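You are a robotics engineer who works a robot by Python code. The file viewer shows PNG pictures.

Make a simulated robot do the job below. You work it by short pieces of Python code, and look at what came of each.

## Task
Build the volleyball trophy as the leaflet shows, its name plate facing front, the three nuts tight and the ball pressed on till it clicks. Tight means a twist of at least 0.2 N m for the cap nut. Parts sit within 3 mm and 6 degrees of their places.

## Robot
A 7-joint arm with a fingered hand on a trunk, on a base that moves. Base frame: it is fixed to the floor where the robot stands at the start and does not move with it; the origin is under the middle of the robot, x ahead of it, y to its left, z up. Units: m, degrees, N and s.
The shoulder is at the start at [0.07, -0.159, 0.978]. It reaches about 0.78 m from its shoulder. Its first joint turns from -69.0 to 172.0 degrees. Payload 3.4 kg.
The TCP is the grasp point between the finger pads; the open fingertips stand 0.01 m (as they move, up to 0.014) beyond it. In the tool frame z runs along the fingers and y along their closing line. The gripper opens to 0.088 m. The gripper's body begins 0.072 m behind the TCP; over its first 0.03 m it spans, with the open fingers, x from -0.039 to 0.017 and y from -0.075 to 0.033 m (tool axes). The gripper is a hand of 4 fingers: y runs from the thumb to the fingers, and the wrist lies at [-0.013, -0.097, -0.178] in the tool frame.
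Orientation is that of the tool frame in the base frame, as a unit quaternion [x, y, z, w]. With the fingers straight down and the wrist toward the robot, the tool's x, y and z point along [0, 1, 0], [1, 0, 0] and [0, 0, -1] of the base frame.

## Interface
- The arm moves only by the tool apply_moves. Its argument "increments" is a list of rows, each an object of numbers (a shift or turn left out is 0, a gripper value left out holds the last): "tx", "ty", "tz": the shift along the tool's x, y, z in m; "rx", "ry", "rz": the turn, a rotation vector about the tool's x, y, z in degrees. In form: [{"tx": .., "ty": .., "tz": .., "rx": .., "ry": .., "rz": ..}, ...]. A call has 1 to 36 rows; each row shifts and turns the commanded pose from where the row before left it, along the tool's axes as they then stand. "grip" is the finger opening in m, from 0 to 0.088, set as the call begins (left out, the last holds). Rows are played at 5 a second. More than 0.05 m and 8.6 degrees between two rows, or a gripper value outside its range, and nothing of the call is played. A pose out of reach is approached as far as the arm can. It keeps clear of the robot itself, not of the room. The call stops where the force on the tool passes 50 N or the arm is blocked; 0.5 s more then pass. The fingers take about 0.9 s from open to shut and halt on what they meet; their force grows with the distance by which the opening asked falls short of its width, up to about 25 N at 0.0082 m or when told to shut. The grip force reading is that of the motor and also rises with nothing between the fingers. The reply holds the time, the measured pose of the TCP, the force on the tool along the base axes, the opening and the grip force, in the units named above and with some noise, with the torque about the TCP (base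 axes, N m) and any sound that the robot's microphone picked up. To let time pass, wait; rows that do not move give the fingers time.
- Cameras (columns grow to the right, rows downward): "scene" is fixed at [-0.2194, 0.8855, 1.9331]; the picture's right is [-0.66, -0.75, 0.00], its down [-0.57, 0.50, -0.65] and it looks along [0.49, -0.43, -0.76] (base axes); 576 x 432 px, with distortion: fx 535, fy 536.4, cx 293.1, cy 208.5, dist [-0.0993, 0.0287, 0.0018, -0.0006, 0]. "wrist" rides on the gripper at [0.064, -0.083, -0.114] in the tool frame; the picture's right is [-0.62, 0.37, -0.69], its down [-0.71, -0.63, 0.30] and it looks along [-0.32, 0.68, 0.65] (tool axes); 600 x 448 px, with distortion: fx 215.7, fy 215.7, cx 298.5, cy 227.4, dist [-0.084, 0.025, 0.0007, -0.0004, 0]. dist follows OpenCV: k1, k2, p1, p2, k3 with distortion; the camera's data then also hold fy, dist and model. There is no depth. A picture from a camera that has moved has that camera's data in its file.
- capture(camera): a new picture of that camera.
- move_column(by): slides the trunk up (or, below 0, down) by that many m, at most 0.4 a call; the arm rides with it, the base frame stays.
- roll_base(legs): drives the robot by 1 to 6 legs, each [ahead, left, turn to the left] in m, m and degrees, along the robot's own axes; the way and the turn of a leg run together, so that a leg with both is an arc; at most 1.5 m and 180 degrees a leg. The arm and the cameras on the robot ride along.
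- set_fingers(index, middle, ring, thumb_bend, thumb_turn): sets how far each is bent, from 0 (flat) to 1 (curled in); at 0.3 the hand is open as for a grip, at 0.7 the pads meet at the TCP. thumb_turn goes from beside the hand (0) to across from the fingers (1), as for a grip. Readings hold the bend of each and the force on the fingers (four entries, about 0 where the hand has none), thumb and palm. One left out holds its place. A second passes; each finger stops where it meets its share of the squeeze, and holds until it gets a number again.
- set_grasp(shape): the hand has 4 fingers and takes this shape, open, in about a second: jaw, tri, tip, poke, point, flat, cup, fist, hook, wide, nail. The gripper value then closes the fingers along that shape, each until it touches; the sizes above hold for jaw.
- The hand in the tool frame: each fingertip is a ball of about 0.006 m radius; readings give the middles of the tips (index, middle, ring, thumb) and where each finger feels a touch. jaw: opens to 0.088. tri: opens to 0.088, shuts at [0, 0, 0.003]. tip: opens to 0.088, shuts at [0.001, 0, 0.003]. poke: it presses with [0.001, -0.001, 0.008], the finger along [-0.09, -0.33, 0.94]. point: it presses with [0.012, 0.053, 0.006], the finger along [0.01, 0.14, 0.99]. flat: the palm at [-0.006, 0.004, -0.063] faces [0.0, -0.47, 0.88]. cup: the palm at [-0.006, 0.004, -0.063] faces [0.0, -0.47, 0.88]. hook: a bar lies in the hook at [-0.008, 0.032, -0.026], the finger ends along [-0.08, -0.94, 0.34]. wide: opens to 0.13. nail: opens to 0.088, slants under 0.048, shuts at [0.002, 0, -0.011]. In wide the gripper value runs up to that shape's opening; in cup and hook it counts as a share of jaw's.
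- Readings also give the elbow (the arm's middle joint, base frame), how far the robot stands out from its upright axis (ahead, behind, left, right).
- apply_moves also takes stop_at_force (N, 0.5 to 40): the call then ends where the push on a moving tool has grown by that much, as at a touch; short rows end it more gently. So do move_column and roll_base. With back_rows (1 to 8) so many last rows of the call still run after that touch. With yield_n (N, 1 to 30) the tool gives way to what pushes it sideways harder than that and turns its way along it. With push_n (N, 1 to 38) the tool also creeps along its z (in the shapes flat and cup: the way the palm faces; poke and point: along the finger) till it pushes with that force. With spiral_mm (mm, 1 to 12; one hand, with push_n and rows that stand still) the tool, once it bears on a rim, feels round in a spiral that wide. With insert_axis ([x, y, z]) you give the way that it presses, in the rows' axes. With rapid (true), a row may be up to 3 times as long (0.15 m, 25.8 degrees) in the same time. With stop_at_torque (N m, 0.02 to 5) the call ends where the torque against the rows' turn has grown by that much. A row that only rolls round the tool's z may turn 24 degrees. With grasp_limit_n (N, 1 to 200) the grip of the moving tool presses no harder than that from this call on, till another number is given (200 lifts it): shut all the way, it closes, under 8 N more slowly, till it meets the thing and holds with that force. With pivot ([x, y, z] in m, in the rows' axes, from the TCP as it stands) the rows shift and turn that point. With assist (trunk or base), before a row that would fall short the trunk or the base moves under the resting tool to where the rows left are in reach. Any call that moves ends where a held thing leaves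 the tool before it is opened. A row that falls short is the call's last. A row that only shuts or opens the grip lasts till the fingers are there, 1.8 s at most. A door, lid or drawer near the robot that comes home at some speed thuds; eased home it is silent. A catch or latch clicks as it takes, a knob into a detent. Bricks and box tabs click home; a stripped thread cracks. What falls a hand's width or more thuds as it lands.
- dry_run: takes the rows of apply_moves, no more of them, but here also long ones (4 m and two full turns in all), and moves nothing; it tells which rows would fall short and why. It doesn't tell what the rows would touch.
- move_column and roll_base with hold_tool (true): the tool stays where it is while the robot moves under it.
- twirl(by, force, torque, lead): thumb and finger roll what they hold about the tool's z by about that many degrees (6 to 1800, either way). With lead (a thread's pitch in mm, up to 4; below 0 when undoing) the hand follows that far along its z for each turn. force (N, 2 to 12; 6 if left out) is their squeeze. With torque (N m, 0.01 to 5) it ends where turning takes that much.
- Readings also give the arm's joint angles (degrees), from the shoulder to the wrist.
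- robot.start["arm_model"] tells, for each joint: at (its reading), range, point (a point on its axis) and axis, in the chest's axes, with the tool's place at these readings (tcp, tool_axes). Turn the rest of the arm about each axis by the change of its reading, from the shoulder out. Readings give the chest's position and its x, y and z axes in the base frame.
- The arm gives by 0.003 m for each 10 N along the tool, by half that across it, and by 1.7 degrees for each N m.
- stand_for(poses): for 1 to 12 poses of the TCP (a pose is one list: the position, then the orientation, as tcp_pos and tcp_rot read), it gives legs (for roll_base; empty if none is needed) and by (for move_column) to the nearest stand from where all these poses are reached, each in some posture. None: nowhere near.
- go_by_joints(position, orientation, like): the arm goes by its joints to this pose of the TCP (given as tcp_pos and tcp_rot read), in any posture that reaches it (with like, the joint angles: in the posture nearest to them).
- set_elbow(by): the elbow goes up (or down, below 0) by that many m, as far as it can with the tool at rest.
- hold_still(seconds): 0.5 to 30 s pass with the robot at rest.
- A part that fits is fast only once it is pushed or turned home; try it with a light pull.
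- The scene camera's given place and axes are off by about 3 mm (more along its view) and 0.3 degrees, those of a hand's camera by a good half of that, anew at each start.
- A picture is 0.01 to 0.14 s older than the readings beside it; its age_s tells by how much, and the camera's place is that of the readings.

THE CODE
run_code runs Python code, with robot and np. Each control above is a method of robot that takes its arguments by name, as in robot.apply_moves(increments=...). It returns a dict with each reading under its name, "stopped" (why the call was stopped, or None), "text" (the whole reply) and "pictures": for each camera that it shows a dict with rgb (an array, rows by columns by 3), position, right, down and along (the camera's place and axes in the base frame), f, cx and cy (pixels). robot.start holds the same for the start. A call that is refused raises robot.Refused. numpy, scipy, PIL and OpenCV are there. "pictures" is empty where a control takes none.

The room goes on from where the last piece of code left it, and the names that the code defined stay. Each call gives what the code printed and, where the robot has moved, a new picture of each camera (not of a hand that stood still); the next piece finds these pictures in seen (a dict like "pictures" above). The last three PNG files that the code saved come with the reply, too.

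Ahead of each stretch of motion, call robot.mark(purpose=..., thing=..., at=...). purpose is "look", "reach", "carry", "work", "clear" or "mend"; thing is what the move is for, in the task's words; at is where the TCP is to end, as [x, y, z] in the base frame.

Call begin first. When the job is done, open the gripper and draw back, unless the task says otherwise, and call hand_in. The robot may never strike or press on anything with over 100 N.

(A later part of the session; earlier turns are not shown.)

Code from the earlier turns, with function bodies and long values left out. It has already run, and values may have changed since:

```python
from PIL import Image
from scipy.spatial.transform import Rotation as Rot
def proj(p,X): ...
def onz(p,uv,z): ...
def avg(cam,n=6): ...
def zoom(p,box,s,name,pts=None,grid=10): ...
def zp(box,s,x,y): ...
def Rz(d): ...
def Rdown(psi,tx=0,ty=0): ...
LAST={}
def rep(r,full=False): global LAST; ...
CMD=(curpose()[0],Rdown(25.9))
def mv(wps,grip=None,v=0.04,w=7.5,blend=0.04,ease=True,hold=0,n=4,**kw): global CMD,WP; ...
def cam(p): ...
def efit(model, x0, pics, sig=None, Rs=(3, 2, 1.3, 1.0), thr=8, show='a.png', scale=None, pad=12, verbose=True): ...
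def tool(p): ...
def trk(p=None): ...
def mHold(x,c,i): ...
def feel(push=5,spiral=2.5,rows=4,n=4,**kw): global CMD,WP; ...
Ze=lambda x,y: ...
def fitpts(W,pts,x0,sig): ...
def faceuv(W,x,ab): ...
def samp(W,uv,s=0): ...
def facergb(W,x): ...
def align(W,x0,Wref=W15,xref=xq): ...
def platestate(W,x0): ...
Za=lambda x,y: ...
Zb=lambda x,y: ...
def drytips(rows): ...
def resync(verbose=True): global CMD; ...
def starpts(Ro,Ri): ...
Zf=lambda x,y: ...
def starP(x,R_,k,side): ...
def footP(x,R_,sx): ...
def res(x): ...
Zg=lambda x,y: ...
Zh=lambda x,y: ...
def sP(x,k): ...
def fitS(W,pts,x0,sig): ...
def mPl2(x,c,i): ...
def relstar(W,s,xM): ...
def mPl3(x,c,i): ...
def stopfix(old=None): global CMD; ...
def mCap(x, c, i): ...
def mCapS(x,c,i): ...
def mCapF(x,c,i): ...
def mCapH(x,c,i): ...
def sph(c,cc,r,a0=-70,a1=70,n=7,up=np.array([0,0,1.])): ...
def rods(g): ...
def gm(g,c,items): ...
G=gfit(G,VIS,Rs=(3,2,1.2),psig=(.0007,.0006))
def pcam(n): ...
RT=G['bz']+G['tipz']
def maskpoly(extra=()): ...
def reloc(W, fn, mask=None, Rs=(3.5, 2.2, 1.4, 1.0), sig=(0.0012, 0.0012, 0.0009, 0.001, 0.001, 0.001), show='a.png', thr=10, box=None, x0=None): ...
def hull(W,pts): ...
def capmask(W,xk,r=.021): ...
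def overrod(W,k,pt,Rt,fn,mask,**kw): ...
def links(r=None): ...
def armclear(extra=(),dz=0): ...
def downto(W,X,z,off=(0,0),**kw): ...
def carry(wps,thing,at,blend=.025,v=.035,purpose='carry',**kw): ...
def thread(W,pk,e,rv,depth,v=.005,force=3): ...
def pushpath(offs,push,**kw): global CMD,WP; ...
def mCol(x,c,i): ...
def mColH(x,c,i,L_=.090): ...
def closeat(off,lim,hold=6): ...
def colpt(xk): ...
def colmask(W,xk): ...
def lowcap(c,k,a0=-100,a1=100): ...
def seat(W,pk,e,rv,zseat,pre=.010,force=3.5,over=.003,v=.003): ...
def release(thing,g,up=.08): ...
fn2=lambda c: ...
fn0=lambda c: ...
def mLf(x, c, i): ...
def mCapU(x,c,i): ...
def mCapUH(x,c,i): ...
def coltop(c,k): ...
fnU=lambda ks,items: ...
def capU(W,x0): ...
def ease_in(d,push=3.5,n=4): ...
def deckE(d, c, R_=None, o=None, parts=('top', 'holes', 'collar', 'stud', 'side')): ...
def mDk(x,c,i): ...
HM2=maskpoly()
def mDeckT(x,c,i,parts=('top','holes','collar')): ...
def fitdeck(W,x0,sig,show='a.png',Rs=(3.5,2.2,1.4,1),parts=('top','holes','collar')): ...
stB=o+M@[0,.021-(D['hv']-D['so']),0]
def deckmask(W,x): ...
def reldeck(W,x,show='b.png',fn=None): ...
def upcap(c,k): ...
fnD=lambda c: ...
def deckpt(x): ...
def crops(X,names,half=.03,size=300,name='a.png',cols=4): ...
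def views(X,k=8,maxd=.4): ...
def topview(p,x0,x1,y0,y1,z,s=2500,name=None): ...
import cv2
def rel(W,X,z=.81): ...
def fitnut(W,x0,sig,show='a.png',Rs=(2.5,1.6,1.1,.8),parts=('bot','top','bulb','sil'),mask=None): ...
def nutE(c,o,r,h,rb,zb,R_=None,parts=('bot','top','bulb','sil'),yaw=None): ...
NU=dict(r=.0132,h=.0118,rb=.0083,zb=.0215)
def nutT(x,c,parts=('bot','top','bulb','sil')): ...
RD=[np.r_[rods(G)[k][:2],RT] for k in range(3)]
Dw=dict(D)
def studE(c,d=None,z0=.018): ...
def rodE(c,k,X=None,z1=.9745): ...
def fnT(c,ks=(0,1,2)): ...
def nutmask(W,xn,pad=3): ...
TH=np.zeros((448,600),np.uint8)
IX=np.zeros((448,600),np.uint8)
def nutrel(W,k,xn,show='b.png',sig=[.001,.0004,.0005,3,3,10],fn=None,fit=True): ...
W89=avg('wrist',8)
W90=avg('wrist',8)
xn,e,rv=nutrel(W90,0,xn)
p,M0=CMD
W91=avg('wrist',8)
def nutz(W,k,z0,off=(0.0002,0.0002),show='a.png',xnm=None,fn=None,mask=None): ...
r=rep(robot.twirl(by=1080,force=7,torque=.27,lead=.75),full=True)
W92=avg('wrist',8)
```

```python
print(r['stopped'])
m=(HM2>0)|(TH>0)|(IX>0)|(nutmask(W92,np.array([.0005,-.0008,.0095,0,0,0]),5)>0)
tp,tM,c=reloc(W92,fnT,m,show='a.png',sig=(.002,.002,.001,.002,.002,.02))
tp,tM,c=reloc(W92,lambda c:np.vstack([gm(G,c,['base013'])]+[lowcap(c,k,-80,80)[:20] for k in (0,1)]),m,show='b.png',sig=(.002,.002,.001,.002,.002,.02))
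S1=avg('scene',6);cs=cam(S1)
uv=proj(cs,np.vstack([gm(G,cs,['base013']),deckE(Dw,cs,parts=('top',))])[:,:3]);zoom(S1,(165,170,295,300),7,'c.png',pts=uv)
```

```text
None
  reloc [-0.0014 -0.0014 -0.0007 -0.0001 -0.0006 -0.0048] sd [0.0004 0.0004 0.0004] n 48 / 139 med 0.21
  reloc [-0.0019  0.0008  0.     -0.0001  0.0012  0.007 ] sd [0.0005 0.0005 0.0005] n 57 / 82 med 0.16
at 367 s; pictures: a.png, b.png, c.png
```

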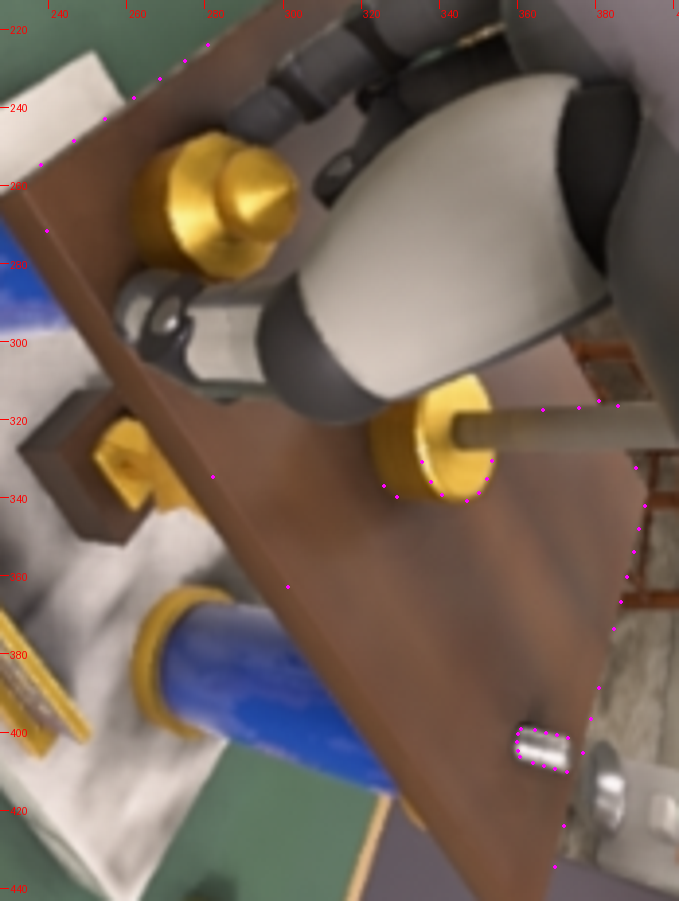

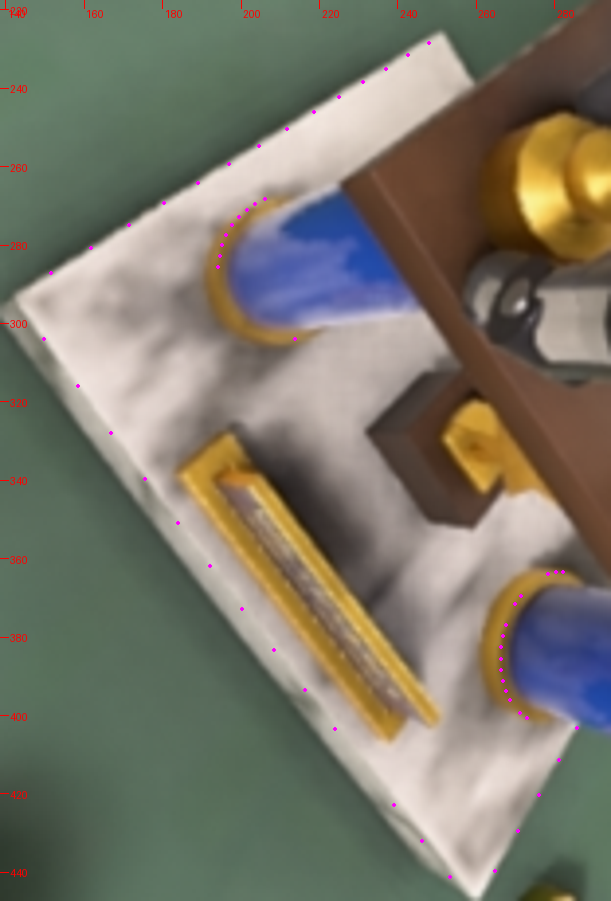

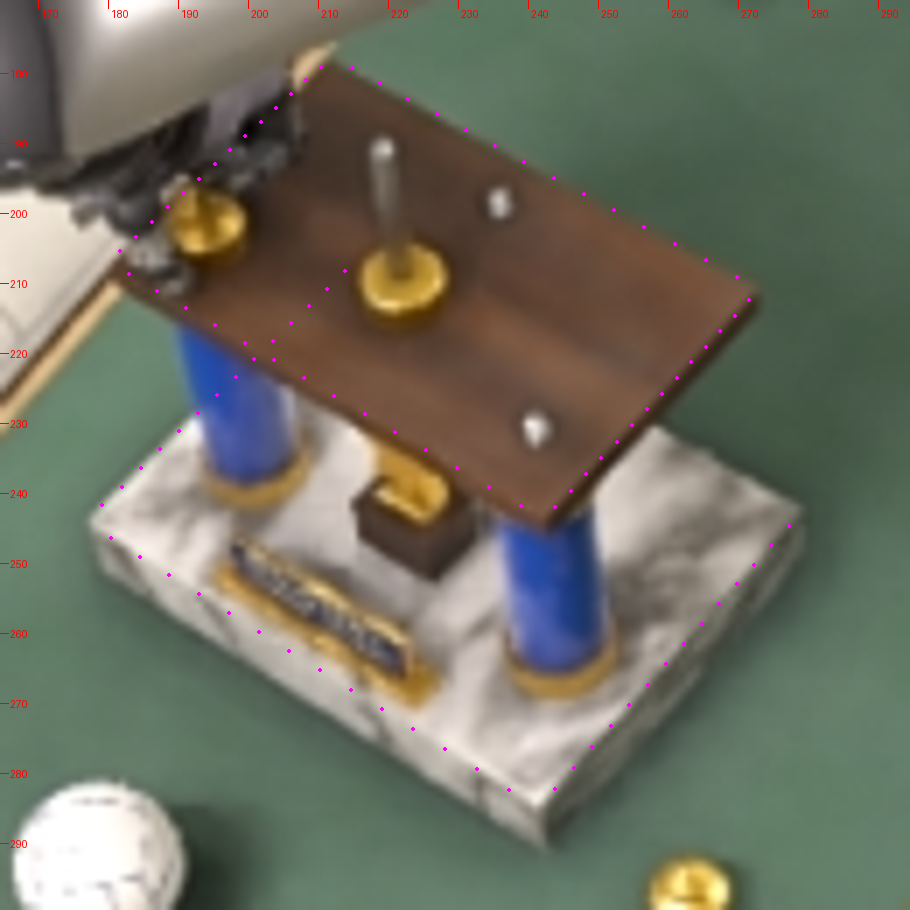

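```python
r=rep(robot.twirl(by=240,force=9,torque=.27,lead=.1),full=True)
W93=avg('wrist',8);WP=W93
o_=nutz(W93,0,.9645)
```

```text
time: 388.0
tcp_pos: [0.5622, 0.5175, 0.9744]
tcp_rot: [0.968, 0.251, 0.001, -0.002]
contact_force: [-0.3, 0.3, -0.4]
mean force: [0.1, 0.17, -0.16]
ft_torque: [0.0, 0.02, 0.02]
gripper_width: 0.0304
finger_force: 0.0
shape: tip
bend: [0.57, 0.96, 0.96, 0.58, 1.0]
finger forces: [0.1, 0.1, 0.0, 0.0, 0.0, 0.0]
fingertips: [[0.0056, 0.0198, 0.003], [-0.0071, -0.0038, -0.0433], [-0.0208, -0.005, -0.048], [-0.0047, -0.0216, 0.0025]]
joint angles: [126.6, -11.9, 18.3, 64.9, -43.6, -79.2, 123.8]
elbow: [0.3258, 0.3917, 1.2691]
trunk travel left (down, up): [-0.75, 0.09]
robot x, y, heading: [0.0168, 0.3418, 26.0]
stands out: [0.65, 0.239, 0.253, 0.25]
chest position: [0.0152, 0.3411, 1.1274]
chest axes: [[0.8989, 0.4382, -0.0009], [-0.4382, 0.8989, 0.0004], [0.001, 0.0, 1.0]]
fingers rolled: 244.0
strokes: 9
  reloc [-0.0005  0.0002  0.0003  0.0002 -0.0002 -0.0004] sd [0.0002 0.0003 0.0003] n 46 / 139 med 0.26
  nut bottom over deck [(np.float64(0.08), np.float64(4.4)), (np.float64(-0.1), np.float64(17.1))] tcp z 0.9748
at 388 s; pictures: scene, wrist, a.png
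```

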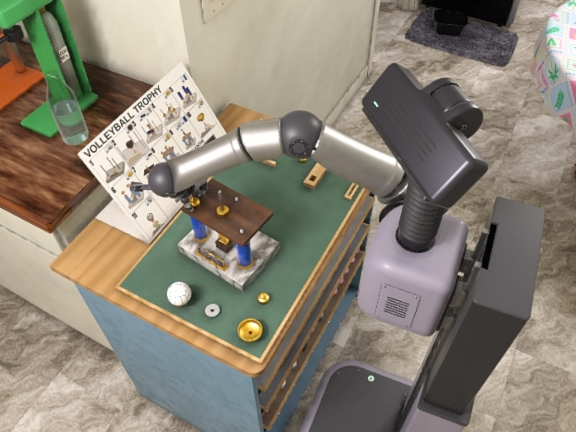

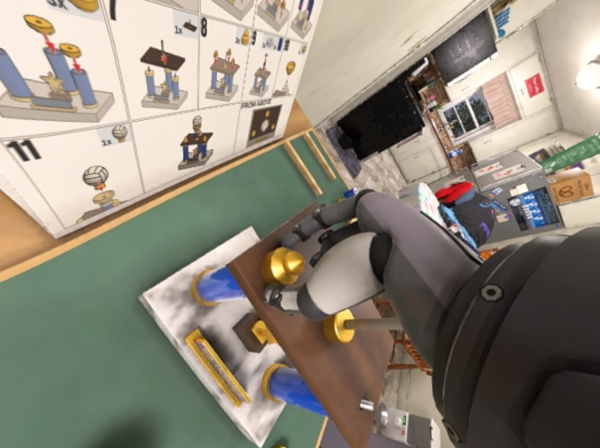

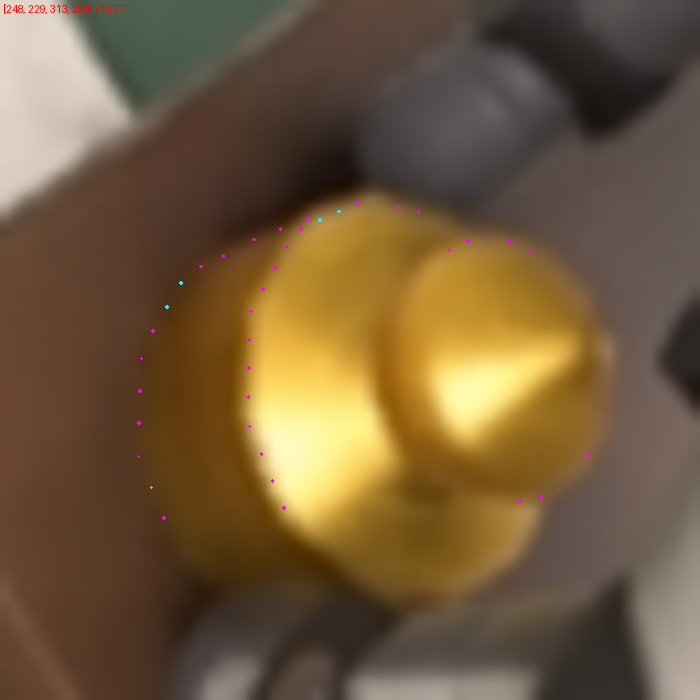

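```python
a=Image.fromarray(W92['rgb']).crop((250,232,316,298)).resize((660,660),Image.BICUBIC);b=Image.fromarray(W93['rgb']).crop((250,232,316,298)).resize((660,660),Image.BICUBIC)
Image.fromarray(np.hstack([np.array(a),np.array(b)])).save('a.png')
CMD=(np.array(LAST['tcp_pos']),Rdown(-61));resync()
print(robot.dry_run(increments=[{'rz':4.}]*10)['text'][:200])
r=rep(robot.apply_moves(increments=[{'tx':0.}]*8,grip=0.0));print(r['finger forces'],r['fingertips'])
W94=avg('wrist',6)
r=rep(robot.apply_moves(increments=[{'rz':1.5}]*16,stop_at_torque=.25));print(r['finger forces'],r['fingertips'])
W95=avg('wrist',6)
a=Image.fromarray(W94['rgb']).crop((240,222,326,308)).resize((660,660),Image.BICUBIC);b=Image.fromarray(W95['rgb']).crop((240,222,326,308)).resize((660,660),Image.BICUBIC)
Image.fromarray(np.hstack([np.array(a),np.array(b)])).save('b.png')
```

```text
resync [ 0.0003 -0.0002 -0.0001] [-0.0845 -0.2383 -0.1567] res 0.0015
every row is in reach
fingertips at the last pose, as now bent (base frame): [[0.564, 0.497, 0.971], [0.556, 0.523, 1.017], [0.543, 0.527, 1.022], [0.561, 0.538, 0.972]]
t 390.3 p [0.5654 0.5213 0.9731] psi -60.8 z [ 0.003  0.003 -1.   ] F [10.0, 4.3, -0.1] T [-0.02, -0.08, 0.11] w 0.0195 ff 24.9 q [127. -12.  18.  65. -44. -79. 124.] STOP: None
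   >> mean force: [4.1, 2.55, 0.0]
   >> touch: [[0.0, 0.0105, 0.0023], -, -, [-0.0004, -0.0113, 0.0007]]
   >> joints allow a turn about the tool's z of: [40.0, -220.0]
[23.8, 0.0, 0.0, 0.0, 21.1, 0.0] [[0.0012, 0.0125, 0.0025], [-0.0069, -0.0021, -0.0485], [-0.0228, -0.0042, -0.0552], [0.0013, -0.0149, 0.0017]]
t 394.9 p [0.5665 0.5154 0.9745] psi -84.7 z [ 0.002 -0.002 -1.   ] F [3.0, -4.5, -0.7] T [-0.03, -0.01, 0.02] w 0.0117 ff 25.3 q [116. -14.  14.  44. -35. -97. 135.] STOP: stopped in row 16: the held thing left the tool; the commanded pose is now the measured one
   >> joints allow a turn about the tool's z of: [10.0, -240.0]
   >> stopped in row 16: the held thing left the tool; the commanded pose is now the measured one
[0.0, 0.0, 0.1, 0.0, 0.0, 0.0] [[0.0024, 0.0019, -0.0012], [-0.0069, -0.0021, -0.0485], [-0.0204, -0.004, -0.0556], [0.0075, 0.0028, -0.0024]]
at 395 s; pictures: scene, wrist, a.png, b.png
```

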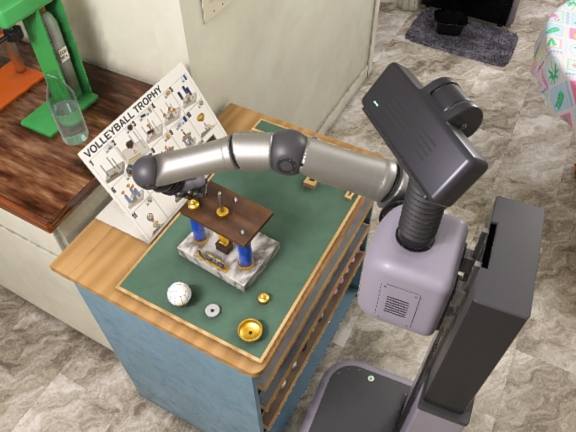

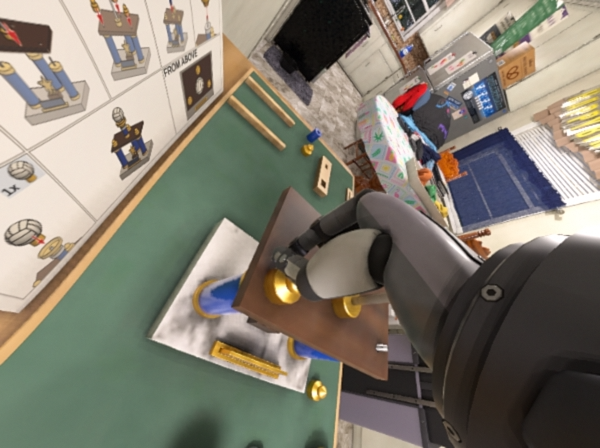

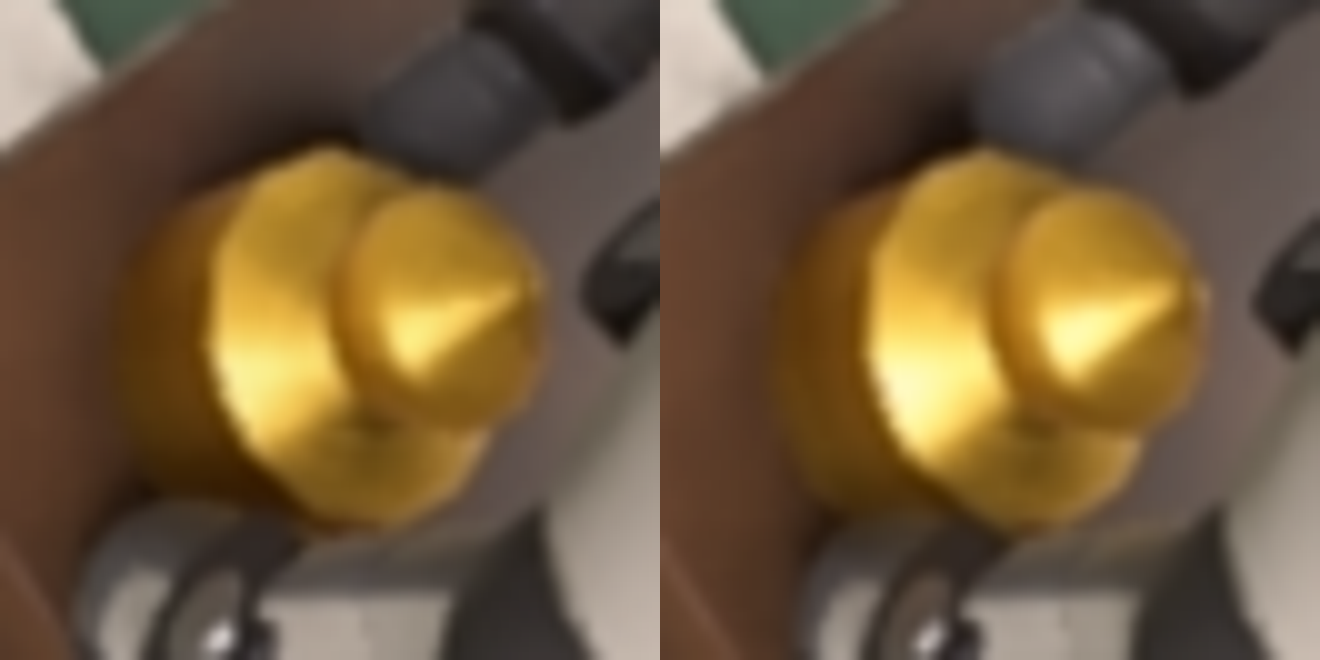

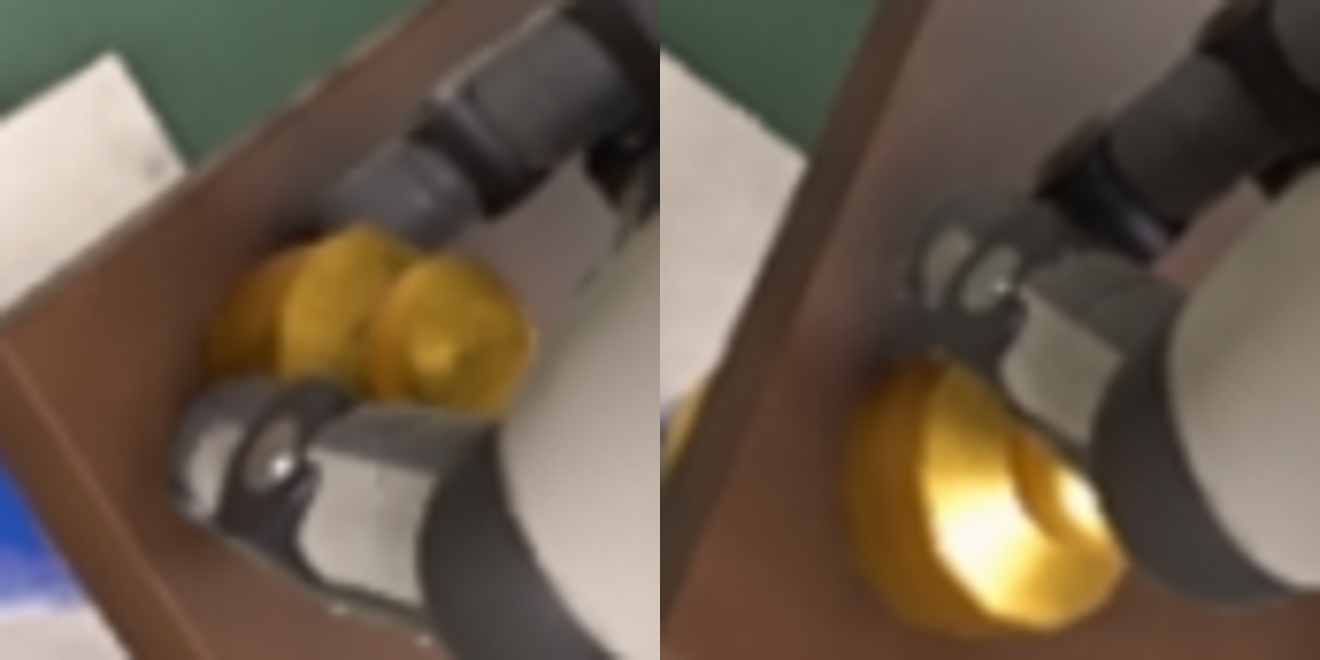

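```python
S2=avg('scene',6);cs=cam(S2);W96=avg('wrist',8);print(tool(W96)[0])
uv=proj(cs,np.vstack([gm(G,cs,['base013']),deckE(Dw,cs,parts=('top',))])[:,:3]);zoom(S2,(165,170,295,300),7,'c.png',pts=uv)
c=cam(W96);uv=proj(c,np.vstack([gm(G,c,['base013']),fnT(c),nutE(c,[RD[0][0],RD[0][1],.964],.0132,.0118,.0083,.0215)])[:,:3]);zoom(W96,(140,170,400,420),4,'a.png',pts=uv,grid=20)
c=cam(W94);uv=proj(c,np.vstack([gm(G,c,['base013']),fnT(c),nutE(c,[RD[0][0],RD[0][1],.964],.0132,.0118,.0083,.0215)])[:,:3]);zoom(W94,(130,190,400,448),4,'b.png',pts=uv,grid=20)
```

```text
[0.5662 0.5163 0.974 ]
at 395 s; pictures: c.png, a.png, b.png
```

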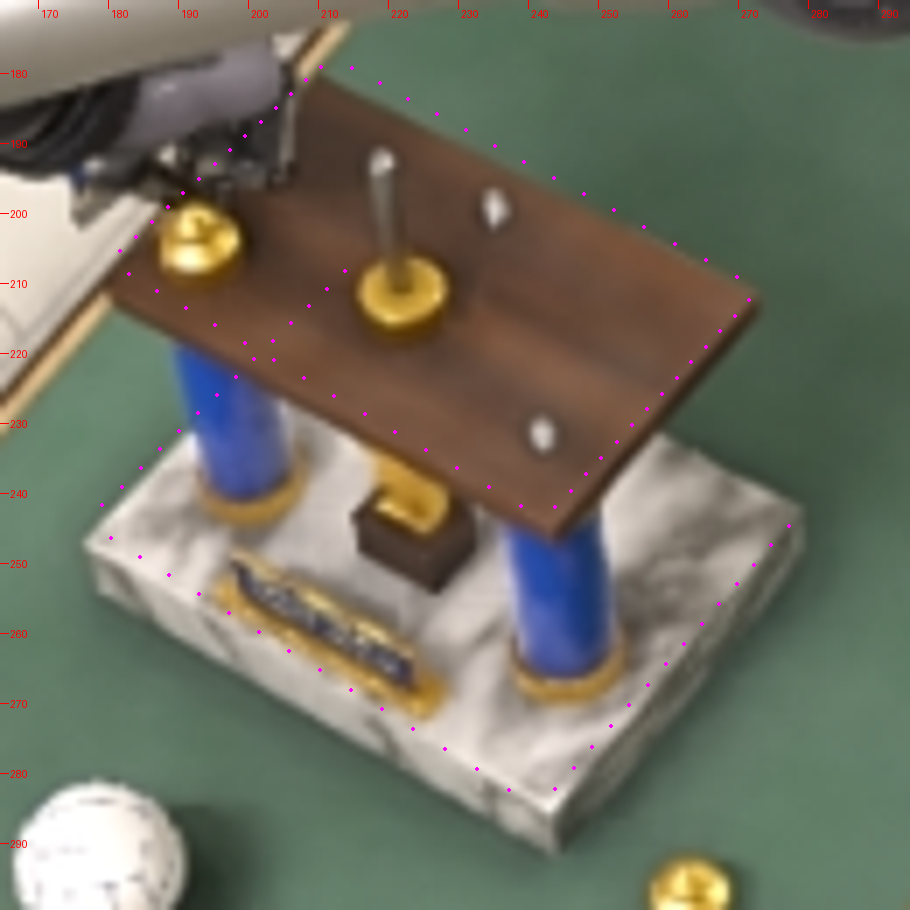

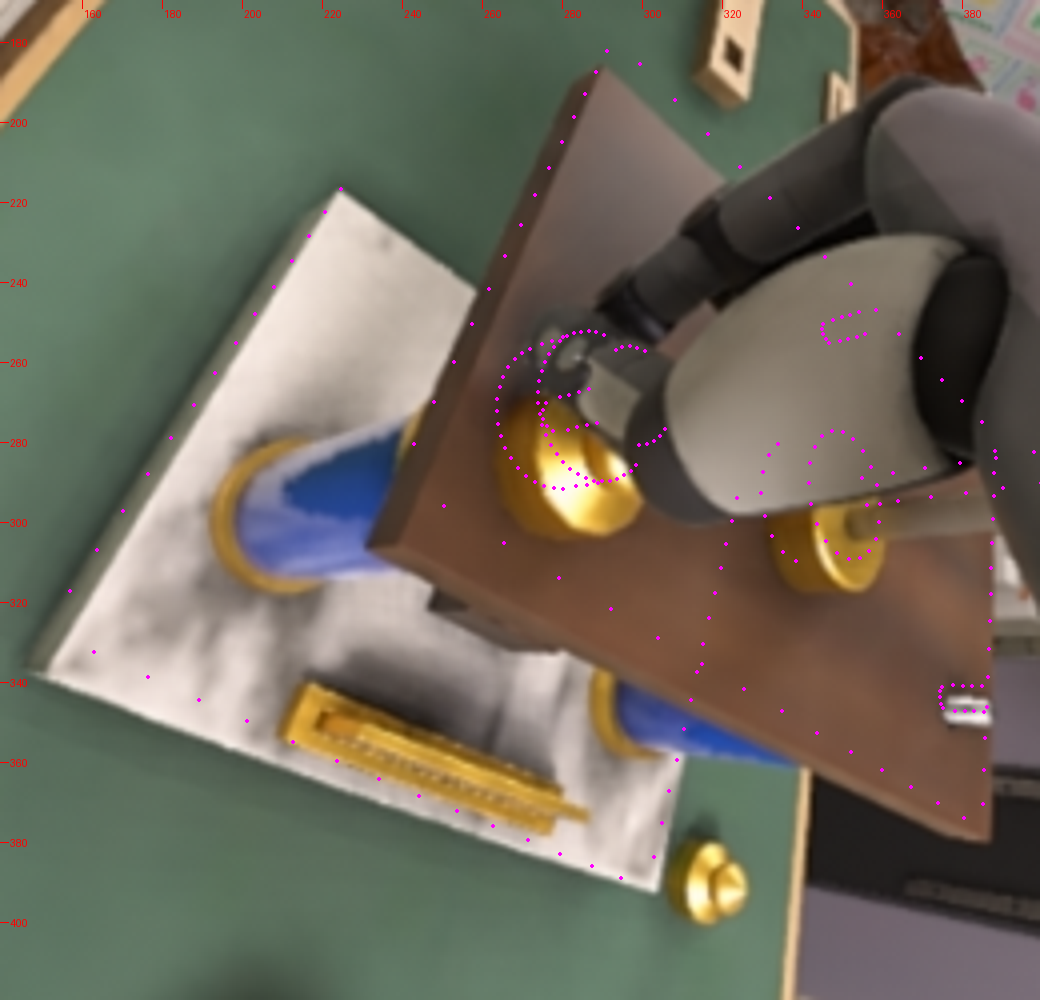

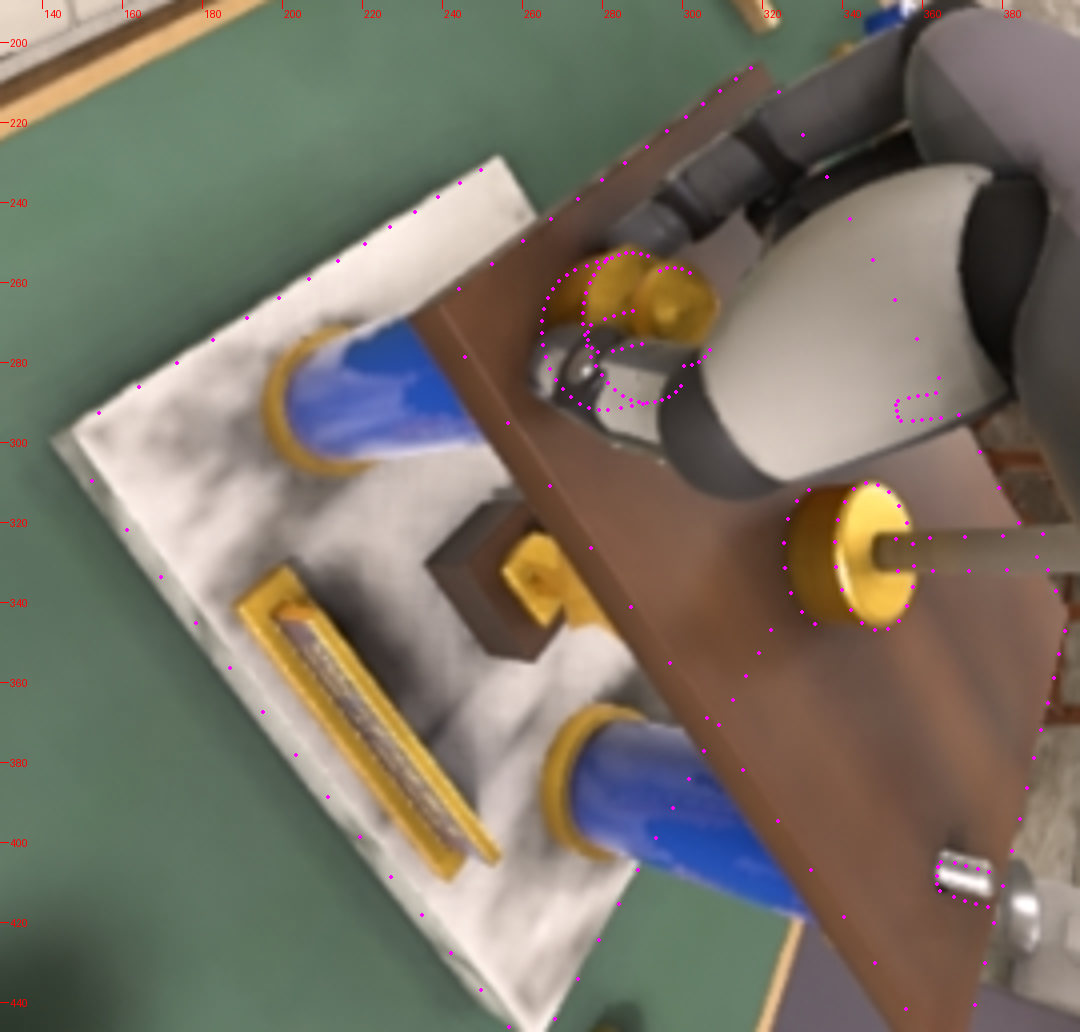

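```python
CMD=(np.array(LAST['tcp_pos']),Rdown(-84.7));resync();print(CMD[0])
p,M0=CMD;Mr=Rdown(-25)
away=np.array([.004,-.005,0])
wps=[(p+away+[0,0,.004],M0),(p+away+[0,0,.024],M0),([.560,.524,1.012],Mr)]
W97=carry(wps,'cap nut 1',[.559,.525,.9745],blend=.004,v=.012,purpose='mend')
r=rep(robot.set_grasp(shape='tri'));W98=avg('wrist',8);WP=W98;print(r['fingertips'])
c=cam(W98);uv=proj(c,np.vstack([gm(G,c,['base013']),fnT(c),nutE(c,[RD[0][0],RD[0][1],.964],.0132,.0118,.0083,.0215)])[:,:3]);zoom(W98,(130,200,400,448),4,'a.png',pts=uv,grid=20)
```

```text
resync [-0.0017  0.0001 -0.0012] [-0.3386 -0.4162  0.1502] res 0.0026
[0.5648 0.5155 0.9733]
t 399.1 p [0.5593 0.5239 1.0132] psi -24.9 z [-0.001  0.009 -1.   ] F [-0.4, -0.4, 0.5] T [-0.02, 0.0, 0.01] w 0.001 ff 24.8 q [141.  -6.  22.  85. -55. -56. 103.] STOP: None
   >> joints allow a turn about the tool's z of: [70.0, -180.0]
  tracking err [-0.0003 -0.0005  0.0018] [0.5293 0.103  0.157 ]
   [[0.0039, -0.0135, -0.0067], [-0.0081, 0.0022, -0.0434], [-0.0211, -0.0024, -0.0553], [-0.0037, 0.0125, -0.0051]] [0.0, 0.0, 0.1, 0.0, 0.0, 0.0]
t 400.0 p [0.5595 0.5236 1.0134] psi -24.9 z [-0.001  0.009 -1.   ] F [0.2, -0.2, 1.2] T [-0.01, -0.02, 0.01] w 0.079 ff 0.1 q [141.  -6.  22.  85. -55. -56. 103.] STOP: None
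[[0.0054, 0.0428, 0.0042], [-0.008, 0.0438, 0.0026], [-0.0208, -0.0052, -0.0481], [-0.001, -0.0431, 0.0027]]
at 400 s; pictures: scene, wrist, a.png
```

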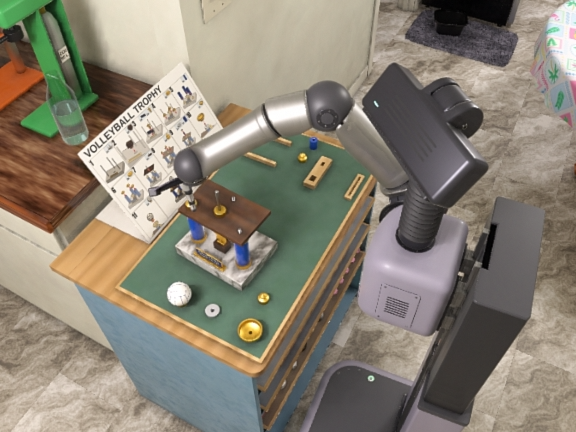

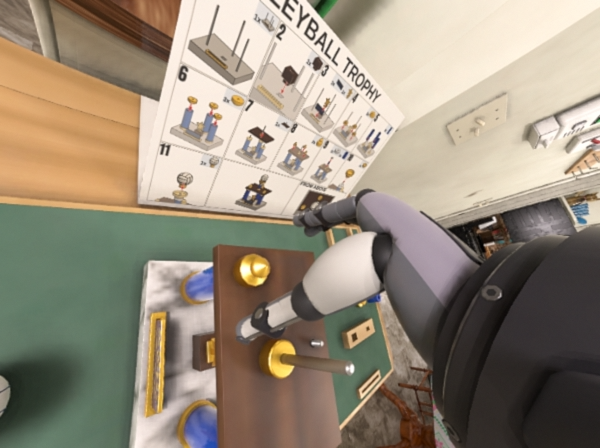

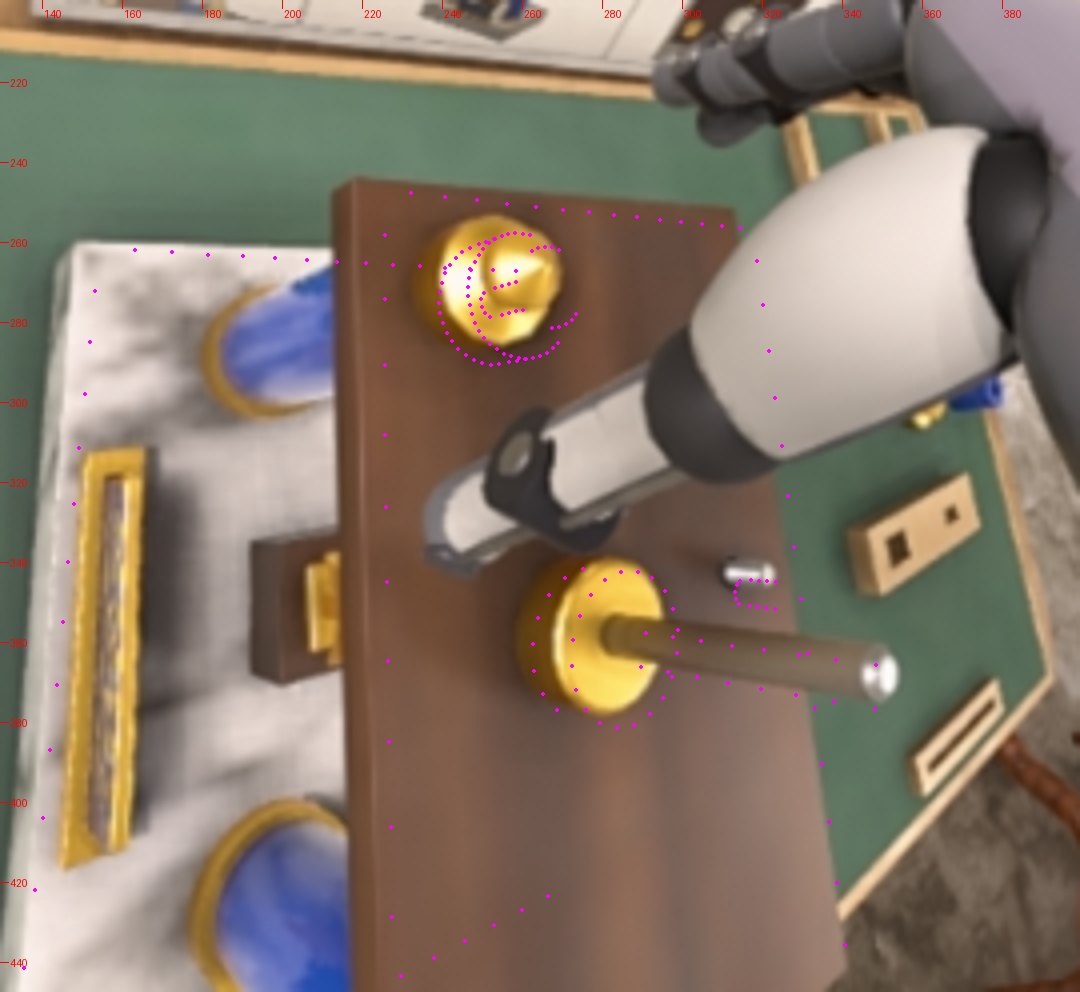

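```python
G0=dict(G);Dw0=dict(Dw)
def moved(x,Gs,Ds):
    g=dict(Gs);d=dict(Ds);o=np.array([Gs['bx'],Gs['by'],0]);R_=Rz(x[2])
    g['bx']+=x[0];g['by']+=x[1];g['byaw']+=x[2]
    q=o+R_@(np.array([Ds['x'],Ds['y'],0])-o)+[x[0],x[1],0];d['x'],d['y']=q[:2];d['yaw']+=x[2]
    return g,d
def settrophy(x):
    global RD,stB
    g,d=moved(x,G,Dw);G.update(g);Dw.update(d);RD=[np.r_[rods(G)[k][:2],RT] for k in range(3)]
    stB=np.array([Dw['x'],Dw['y'],Dw['z']])+Rz(Dw['yaw'])@[0,Dw['so'],0];print('trophy',G['bx'],G['by'],G['byaw'],'\n rods',np.round(RD,4).tolist(),'stud',stB)
def trE(c,g,d,nuts=(0,),rodk=(1,2),base=True,stud=True):
    R_=[np.r_[rods(g)[k][:2],RT] for k in range(3)]
    E=[deckE(d,c,parts=('top','collar'))]+([studE(c,d)] if stud else [])+[rodE(c,k,R_[k]) for k in rodk]+[nutE(c,[R_[k][0],R_[k][1],.964],NU['r'],NU['h'],NU['rb'],NU['zb'],parts=('bot','top')) for k in nuts]
    if base: E+=[gm(g,c,['base013'])]
    return np.vstack(E)
THO=np.zeros((448,600),np.uint8);cv2.fillPoly(THO,[np.array([[232,328],[240,315],[262,299],[290,288],[315,255],[345,232],[380,230],[385,300],[320,322],[286,332],[245,347]],np.int32)],1)
def fittr(W,x0,mask,sig=[.003,.003,1.5],Rs=(4,2.5,1.5,1),show='a.png',**kw):
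    c=cam(W);f=lambda x,c,i:trE(c,*moved(x,G,Dw),**kw)
    E=f(np.array(x0),c,0);uv=proj(c,E[:,:3]);cz=(E[:,:3]-c['position'])@c['along']
    keep=(cz>.02)&(uv[:,0]>4)&(uv[:,0]<595)&(uv[:,1]>4)&(uv[:,1]<443);keep&=mask[np.clip(uv[:,1],0,447).astype(int),np.clip(uv[:,0],0,599).astype(int)]==0
    return efit(lambda x,c,i:f(x,c,i)[keep],x0,[W],sig,Rs=Rs,thr=8,show=show)
c=cam(W98);a=onz(c,zp((130,200),4,495,281),.976);b=onz(c,zp((130,200),4,608,635),.977);print(a,b,a-RD[0],b[:2]-np.array(stB)[:2])
x=fittr(W98,[.001,.005,1.0],(HM2>0)|(THO>0),Rs=(5,3,2,1.2))
```

```text
[0.5624 0.5253 0.976 ] [0.4988 0.4869 0.977 ] [ 0.0009  0.0074 -0.0001] [0.0024 0.0054]
fit [0.0029 0.0044 1.8634] 
  sd [0.0002 0.0002 0.1663] n 126 med 0.34
at 400 s; pictures: a.png
```

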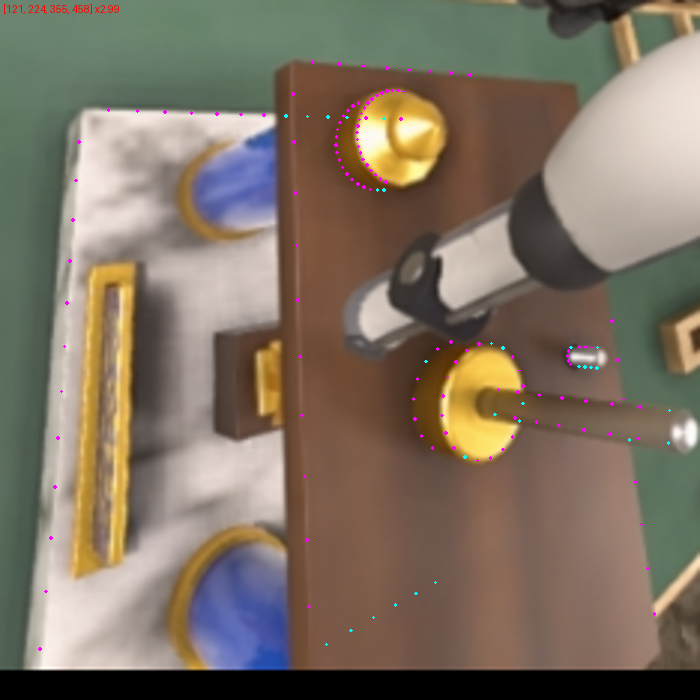

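```python
settrophy(x)
xq=efit(lambda x,c,i:nutE(c,[x[0],x[1],x[2]],NU['r'],NU['h'],NU['rb'],NU['zb'],yaw=x[3]),[RD[0][0],RD[0][1],.964,5],[W98],[.001,.001,.0002,12],Rs=(2,1.3,.8),show='b.png')
robot.mark(purpose='reach',thing='cap nut 1',at=[float(xq[0]),float(xq[1]),.975])
CMD=(CMD[0],CMD[1]);p,M0=CMD
tp,tM=tool(W98);Mr=Rdown(-25)
tgt=np.r_[xq[:2],0]-Mr@[-.0006,-.0005,0]
dz=np.array([0,0,.9752-tp[2]]);d=np.r_[(tgt-tp)[:2],0]
mv([(p+d+dz*.4,Mr),(p+d+dz,Mr)],grip=.040,v=.008,blend=.003,stop_at_force=4);stopfix(Mr);W99=avg('wrist',8);trk(W99);print(LAST['fingertips'],LAST['finger forces'])
xn=fitnut(W99,[-.0006,-.0005,tool(W99)[0][2]-.964,0,0,10],[.002,.002,.0004,.3,.3,12])
```

```text
trophy 0.4994363965910769 0.484878687822431 15.599173428332726 
 rods [[0.5631, 0.5245, 0.9761], [0.4244, 0.4857, 0.9761], [0.5125, 0.438, 0.9761]] stud [0.4995 0.4859 0.964 ]
fit [ 0.5631  0.5248  0.964  13.4235] 
  sd [0.0001 0.0002 0.0002 3.2667] n 58 med 0.15
t 402.5 p [0.564  0.527  0.9739] psi -24.9 z [-0.001  0.009 -1.   ] F [-1.0, 0.3, -0.6] T [-0.01, -0.04, 0.0] w 0.0393 ff 0.1 q [137.  -7.  20.  85. -58. -53. 107.] STOP: None
   >> joints allow a turn about the tool's z of: [70.0, -180.0]
  tracking err [-0.0001 -0.0001  0.0013] [ 0.4905 -0.0205  0.1858]
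[[0.0066, 0.0263, 0.0028], [-0.0084, 0.0257, 0.0028], [-0.0205, -0.0061, -0.0466], [0.0, -0.0269, 0.003]] [0.1, 0.1, 0.1, 0.0, 0.0, 0.0]
fit [-0.0002 -0.0011  0.0099 -0.0602 -0.0913 10.3192] 
  sd [0.0004 0.0006 0.0008 0.3691 0.4719 2.8136] n 60 med 0.18
at 402 s; pictures: scene, wrist, b.png, a.png
```

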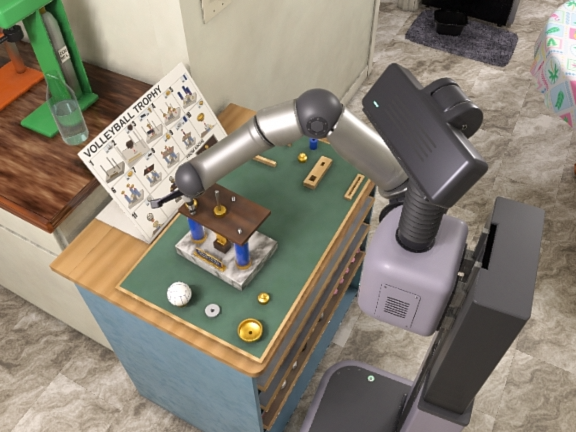

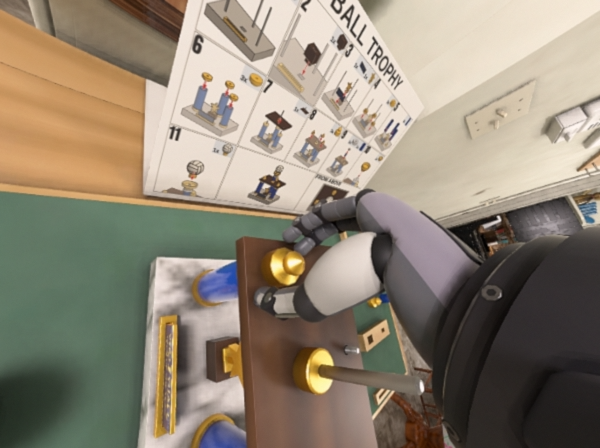

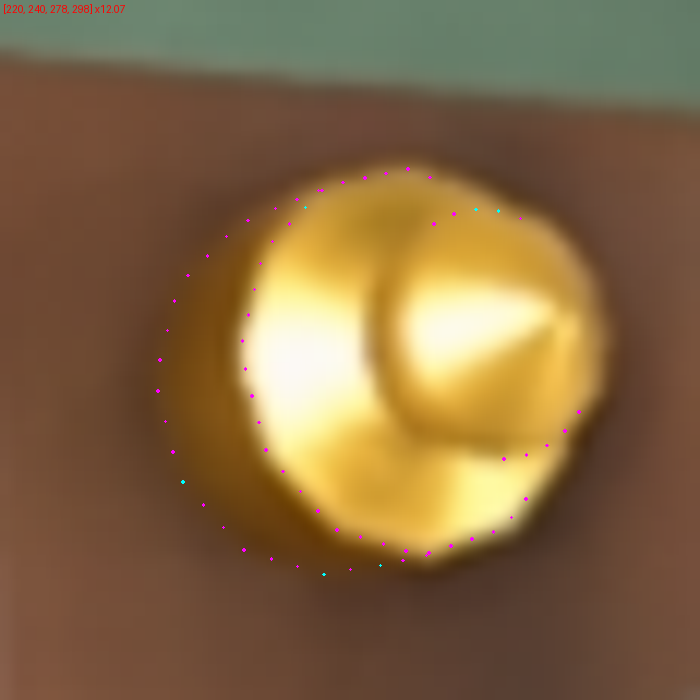

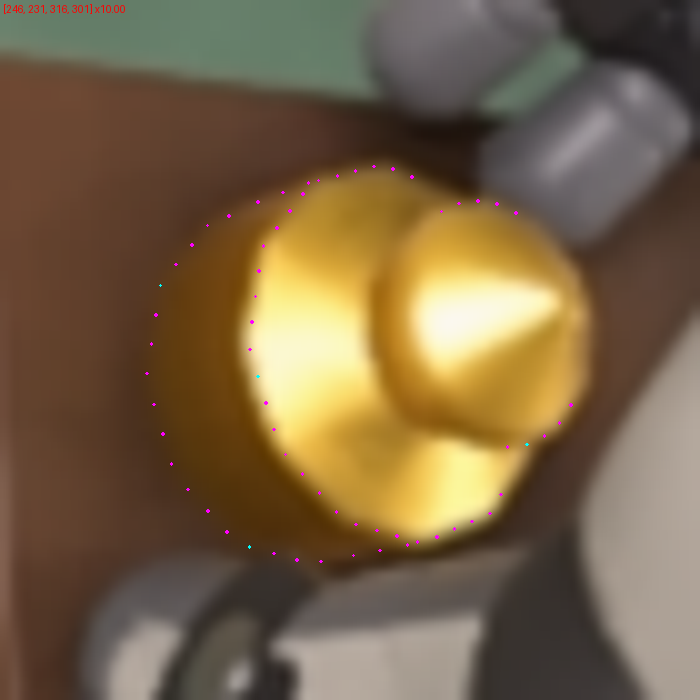

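```python
robot.mark(purpose='work',thing='cap nut 1',at=[float(xq[0]),float(xq[1]),.975])
W100=closeat([0,0,0],22,hold=9);print(LAST['text'])
zoom(W100,(240,222,326,308),8,'a.png')
```

```text
t 405.2 p [0.5658 0.5251 0.9743] psi -24.9 z [-0.001  0.009 -1.   ] F [-0.2, 0.5, 0.0] T [-0.01, -0.05, 0.0] w 0.0159 ff 21.9 q [137.  -8.  20.  85. -58. -53. 107.] STOP: None
   >> mean force: [-0.04, 0.29, 0.02]
   >> touch: [[0.0077, 0.009, 0.003], [-0.0057, 0.0108, 0.0038], -, [0.0, -0.0128, 0.0003]]
   >> joints allow a turn about the tool's z of: [70.0, -180.0]
   [[0.0083, 0.0123, 0.0037], [-0.0075, 0.0135, 0.0029], [-0.0208, -0.0049, -0.0551], [0.0012, -0.0162, 0.0021]] [9.0, 11.5, 0.1, 0.1, 20.1, 0.1]
time: 405.2
tcp_pos: [0.5658, 0.5251, 0.9743]
tcp_rot: [0.843, 0.538, 0.002, -0.004]
contact_force: [-0.2, 0.5, 0.0]
mean force: [-0.04, 0.29, 0.02]
ft_torque: [-0.01, -0.05, 0.0]
gripper_width: 0.0159
finger_force: 21.9
shape: tri
bend: [0.64, 0.63, 1.0, 0.6, 1.0]
finger forces: [9.0, 11.5, 0.1, 0.1, 20.1, 0.1]
fingertips: [[0.0083, 0.0123, 0.0037], [-0.0075, 0.0135, 0.0029], [-0.0208, -0.0049, -0.0551], [0.0012, -0.0162, 0.0021]]
touch: [[0.0077, 0.009, 0.003], [-0.0057, 0.0108, 0.0038], -, [0.0, -0.0128, 0.0003]]
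joint angles: [136.7, -7.5, 20.1, 85.2, -57.6, -53.1, 106.9]
elbow: [0.316, 0.3606, 1.3103]
joints allow a turn about the tool's z of: [70.0, -180.0]
trunk travel left (down, up): [-0.75, 0.09]
robot x, y, heading: [0.0168, 0.3418, 26.0]
stands out: [0.612, 0.239, 0.253, 0.25]
chest position: [0.0142, 0.3403, 1.1276]
chest axes: [[0.8988, 0.4383, -0.001], [-0.4383, 0.8988, 0.0004], [0.001, 0.0001, 1.0]]
at 405 s; pictures: scene, wrist, a.png
```

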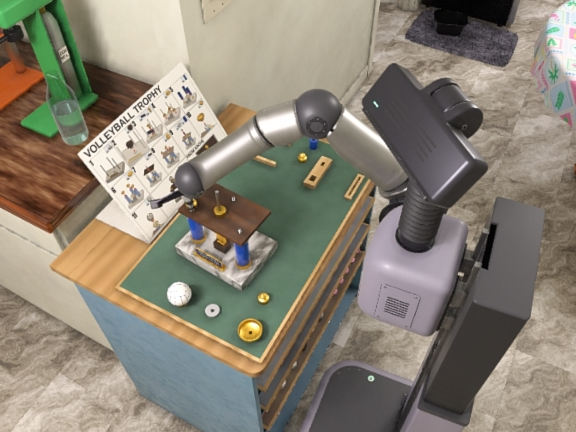

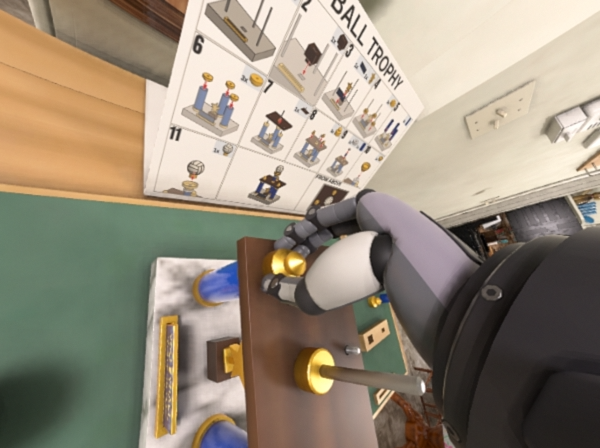

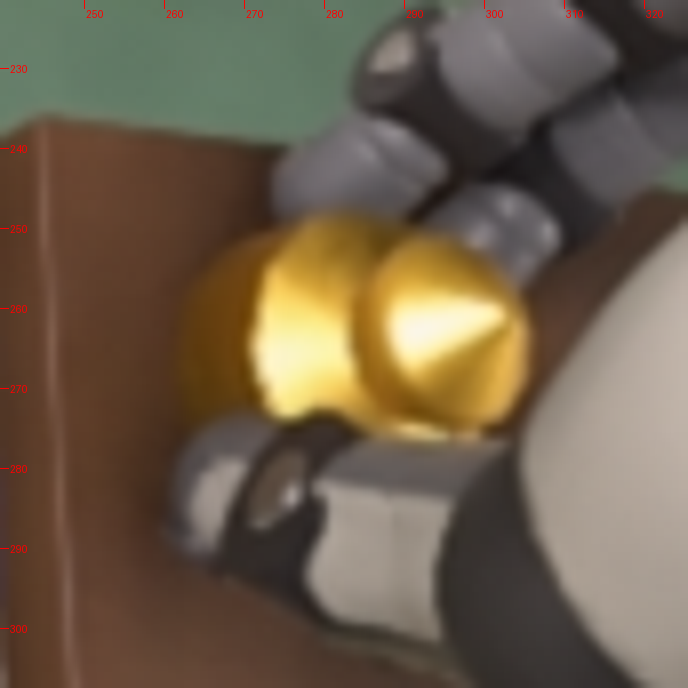

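```python
def wturn(deg,step=2.,torque=.26,hold=0,piv=(-.0004,-.0008,0),force=6):
    global CMD,WP
    n=int(np.ceil(abs(deg)/step));rows=[{'rz':float(deg/n)}]*n+[{'tx':0.}]*hold
    r=rep(robot.apply_moves(increments=rows,stop_at_torque=torque,stop_at_force=force,pivot=list(piv)));WP=avg('wrist',6)
    M=Rot.from_quat(r['tcp_rot']).as_matrix();CMD=(np.array(r['tcp_pos']),Rdown(np.degrees(np.arctan2(M[1,1],M[0,1]))));resync()
    print('  ',r['finger forces'],r['fingertips']);return r
def side(Ws,box=(240,222,326,308),name='a.png',s=560): Image.fromarray(np.hstack([np.array(Image.fromarray(W['rgb']).crop(box).resize((s,s),Image.BICUBIC)) for W in Ws])).save(name)
r=wturn(16,hold=3);W101=WP;side([W100,W101])
```

```text
t 407.8 p [0.5672 0.5303 0.9745] psi -40.2 z [ 0.004  0.011 -1.   ] F [2.7, 8.0, 1.2] T [-0.17, 0.15, 0.01] w 0.0093 ff 22.1 q [133. -11.  19.  76. -50. -64. 113.] STOP: stopped in row 10: the force on the tool changed by as much as was asked; the commanded pose now lies on the row's line, as far along as the tool got
   >> mean force: [3.74, 5.6, 0.57]
   >> touch: [[0.0062, 0.0064, 0.0061], [-0.0077, 0.014, 0.0042], -, [0.0006, -0.0099, 0.0018]]
   >> joints allow a turn about the tool's z of: [50.0, -190.0]
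   >> stopped in row 10: the force on the tool changed by as much as was asked; the commanded pose now lies on the row's line, as far along as the tool got
  resync [-0.0021 -0.003   0.0012] [ 0.5675 -0.3137 -0.2595] res 0.006
   [4.9, 13.8, 0.0, 0.0, 15.5, 0.0] [[0.0081, 0.0044, 0.0021], [-0.0074, 0.0141, 0.0047], [-0.0205, -0.0037, -0.0548], [-0.0007, -0.0116, 0.0017]]
at 408 s; pictures: scene, wrist, a.png
```

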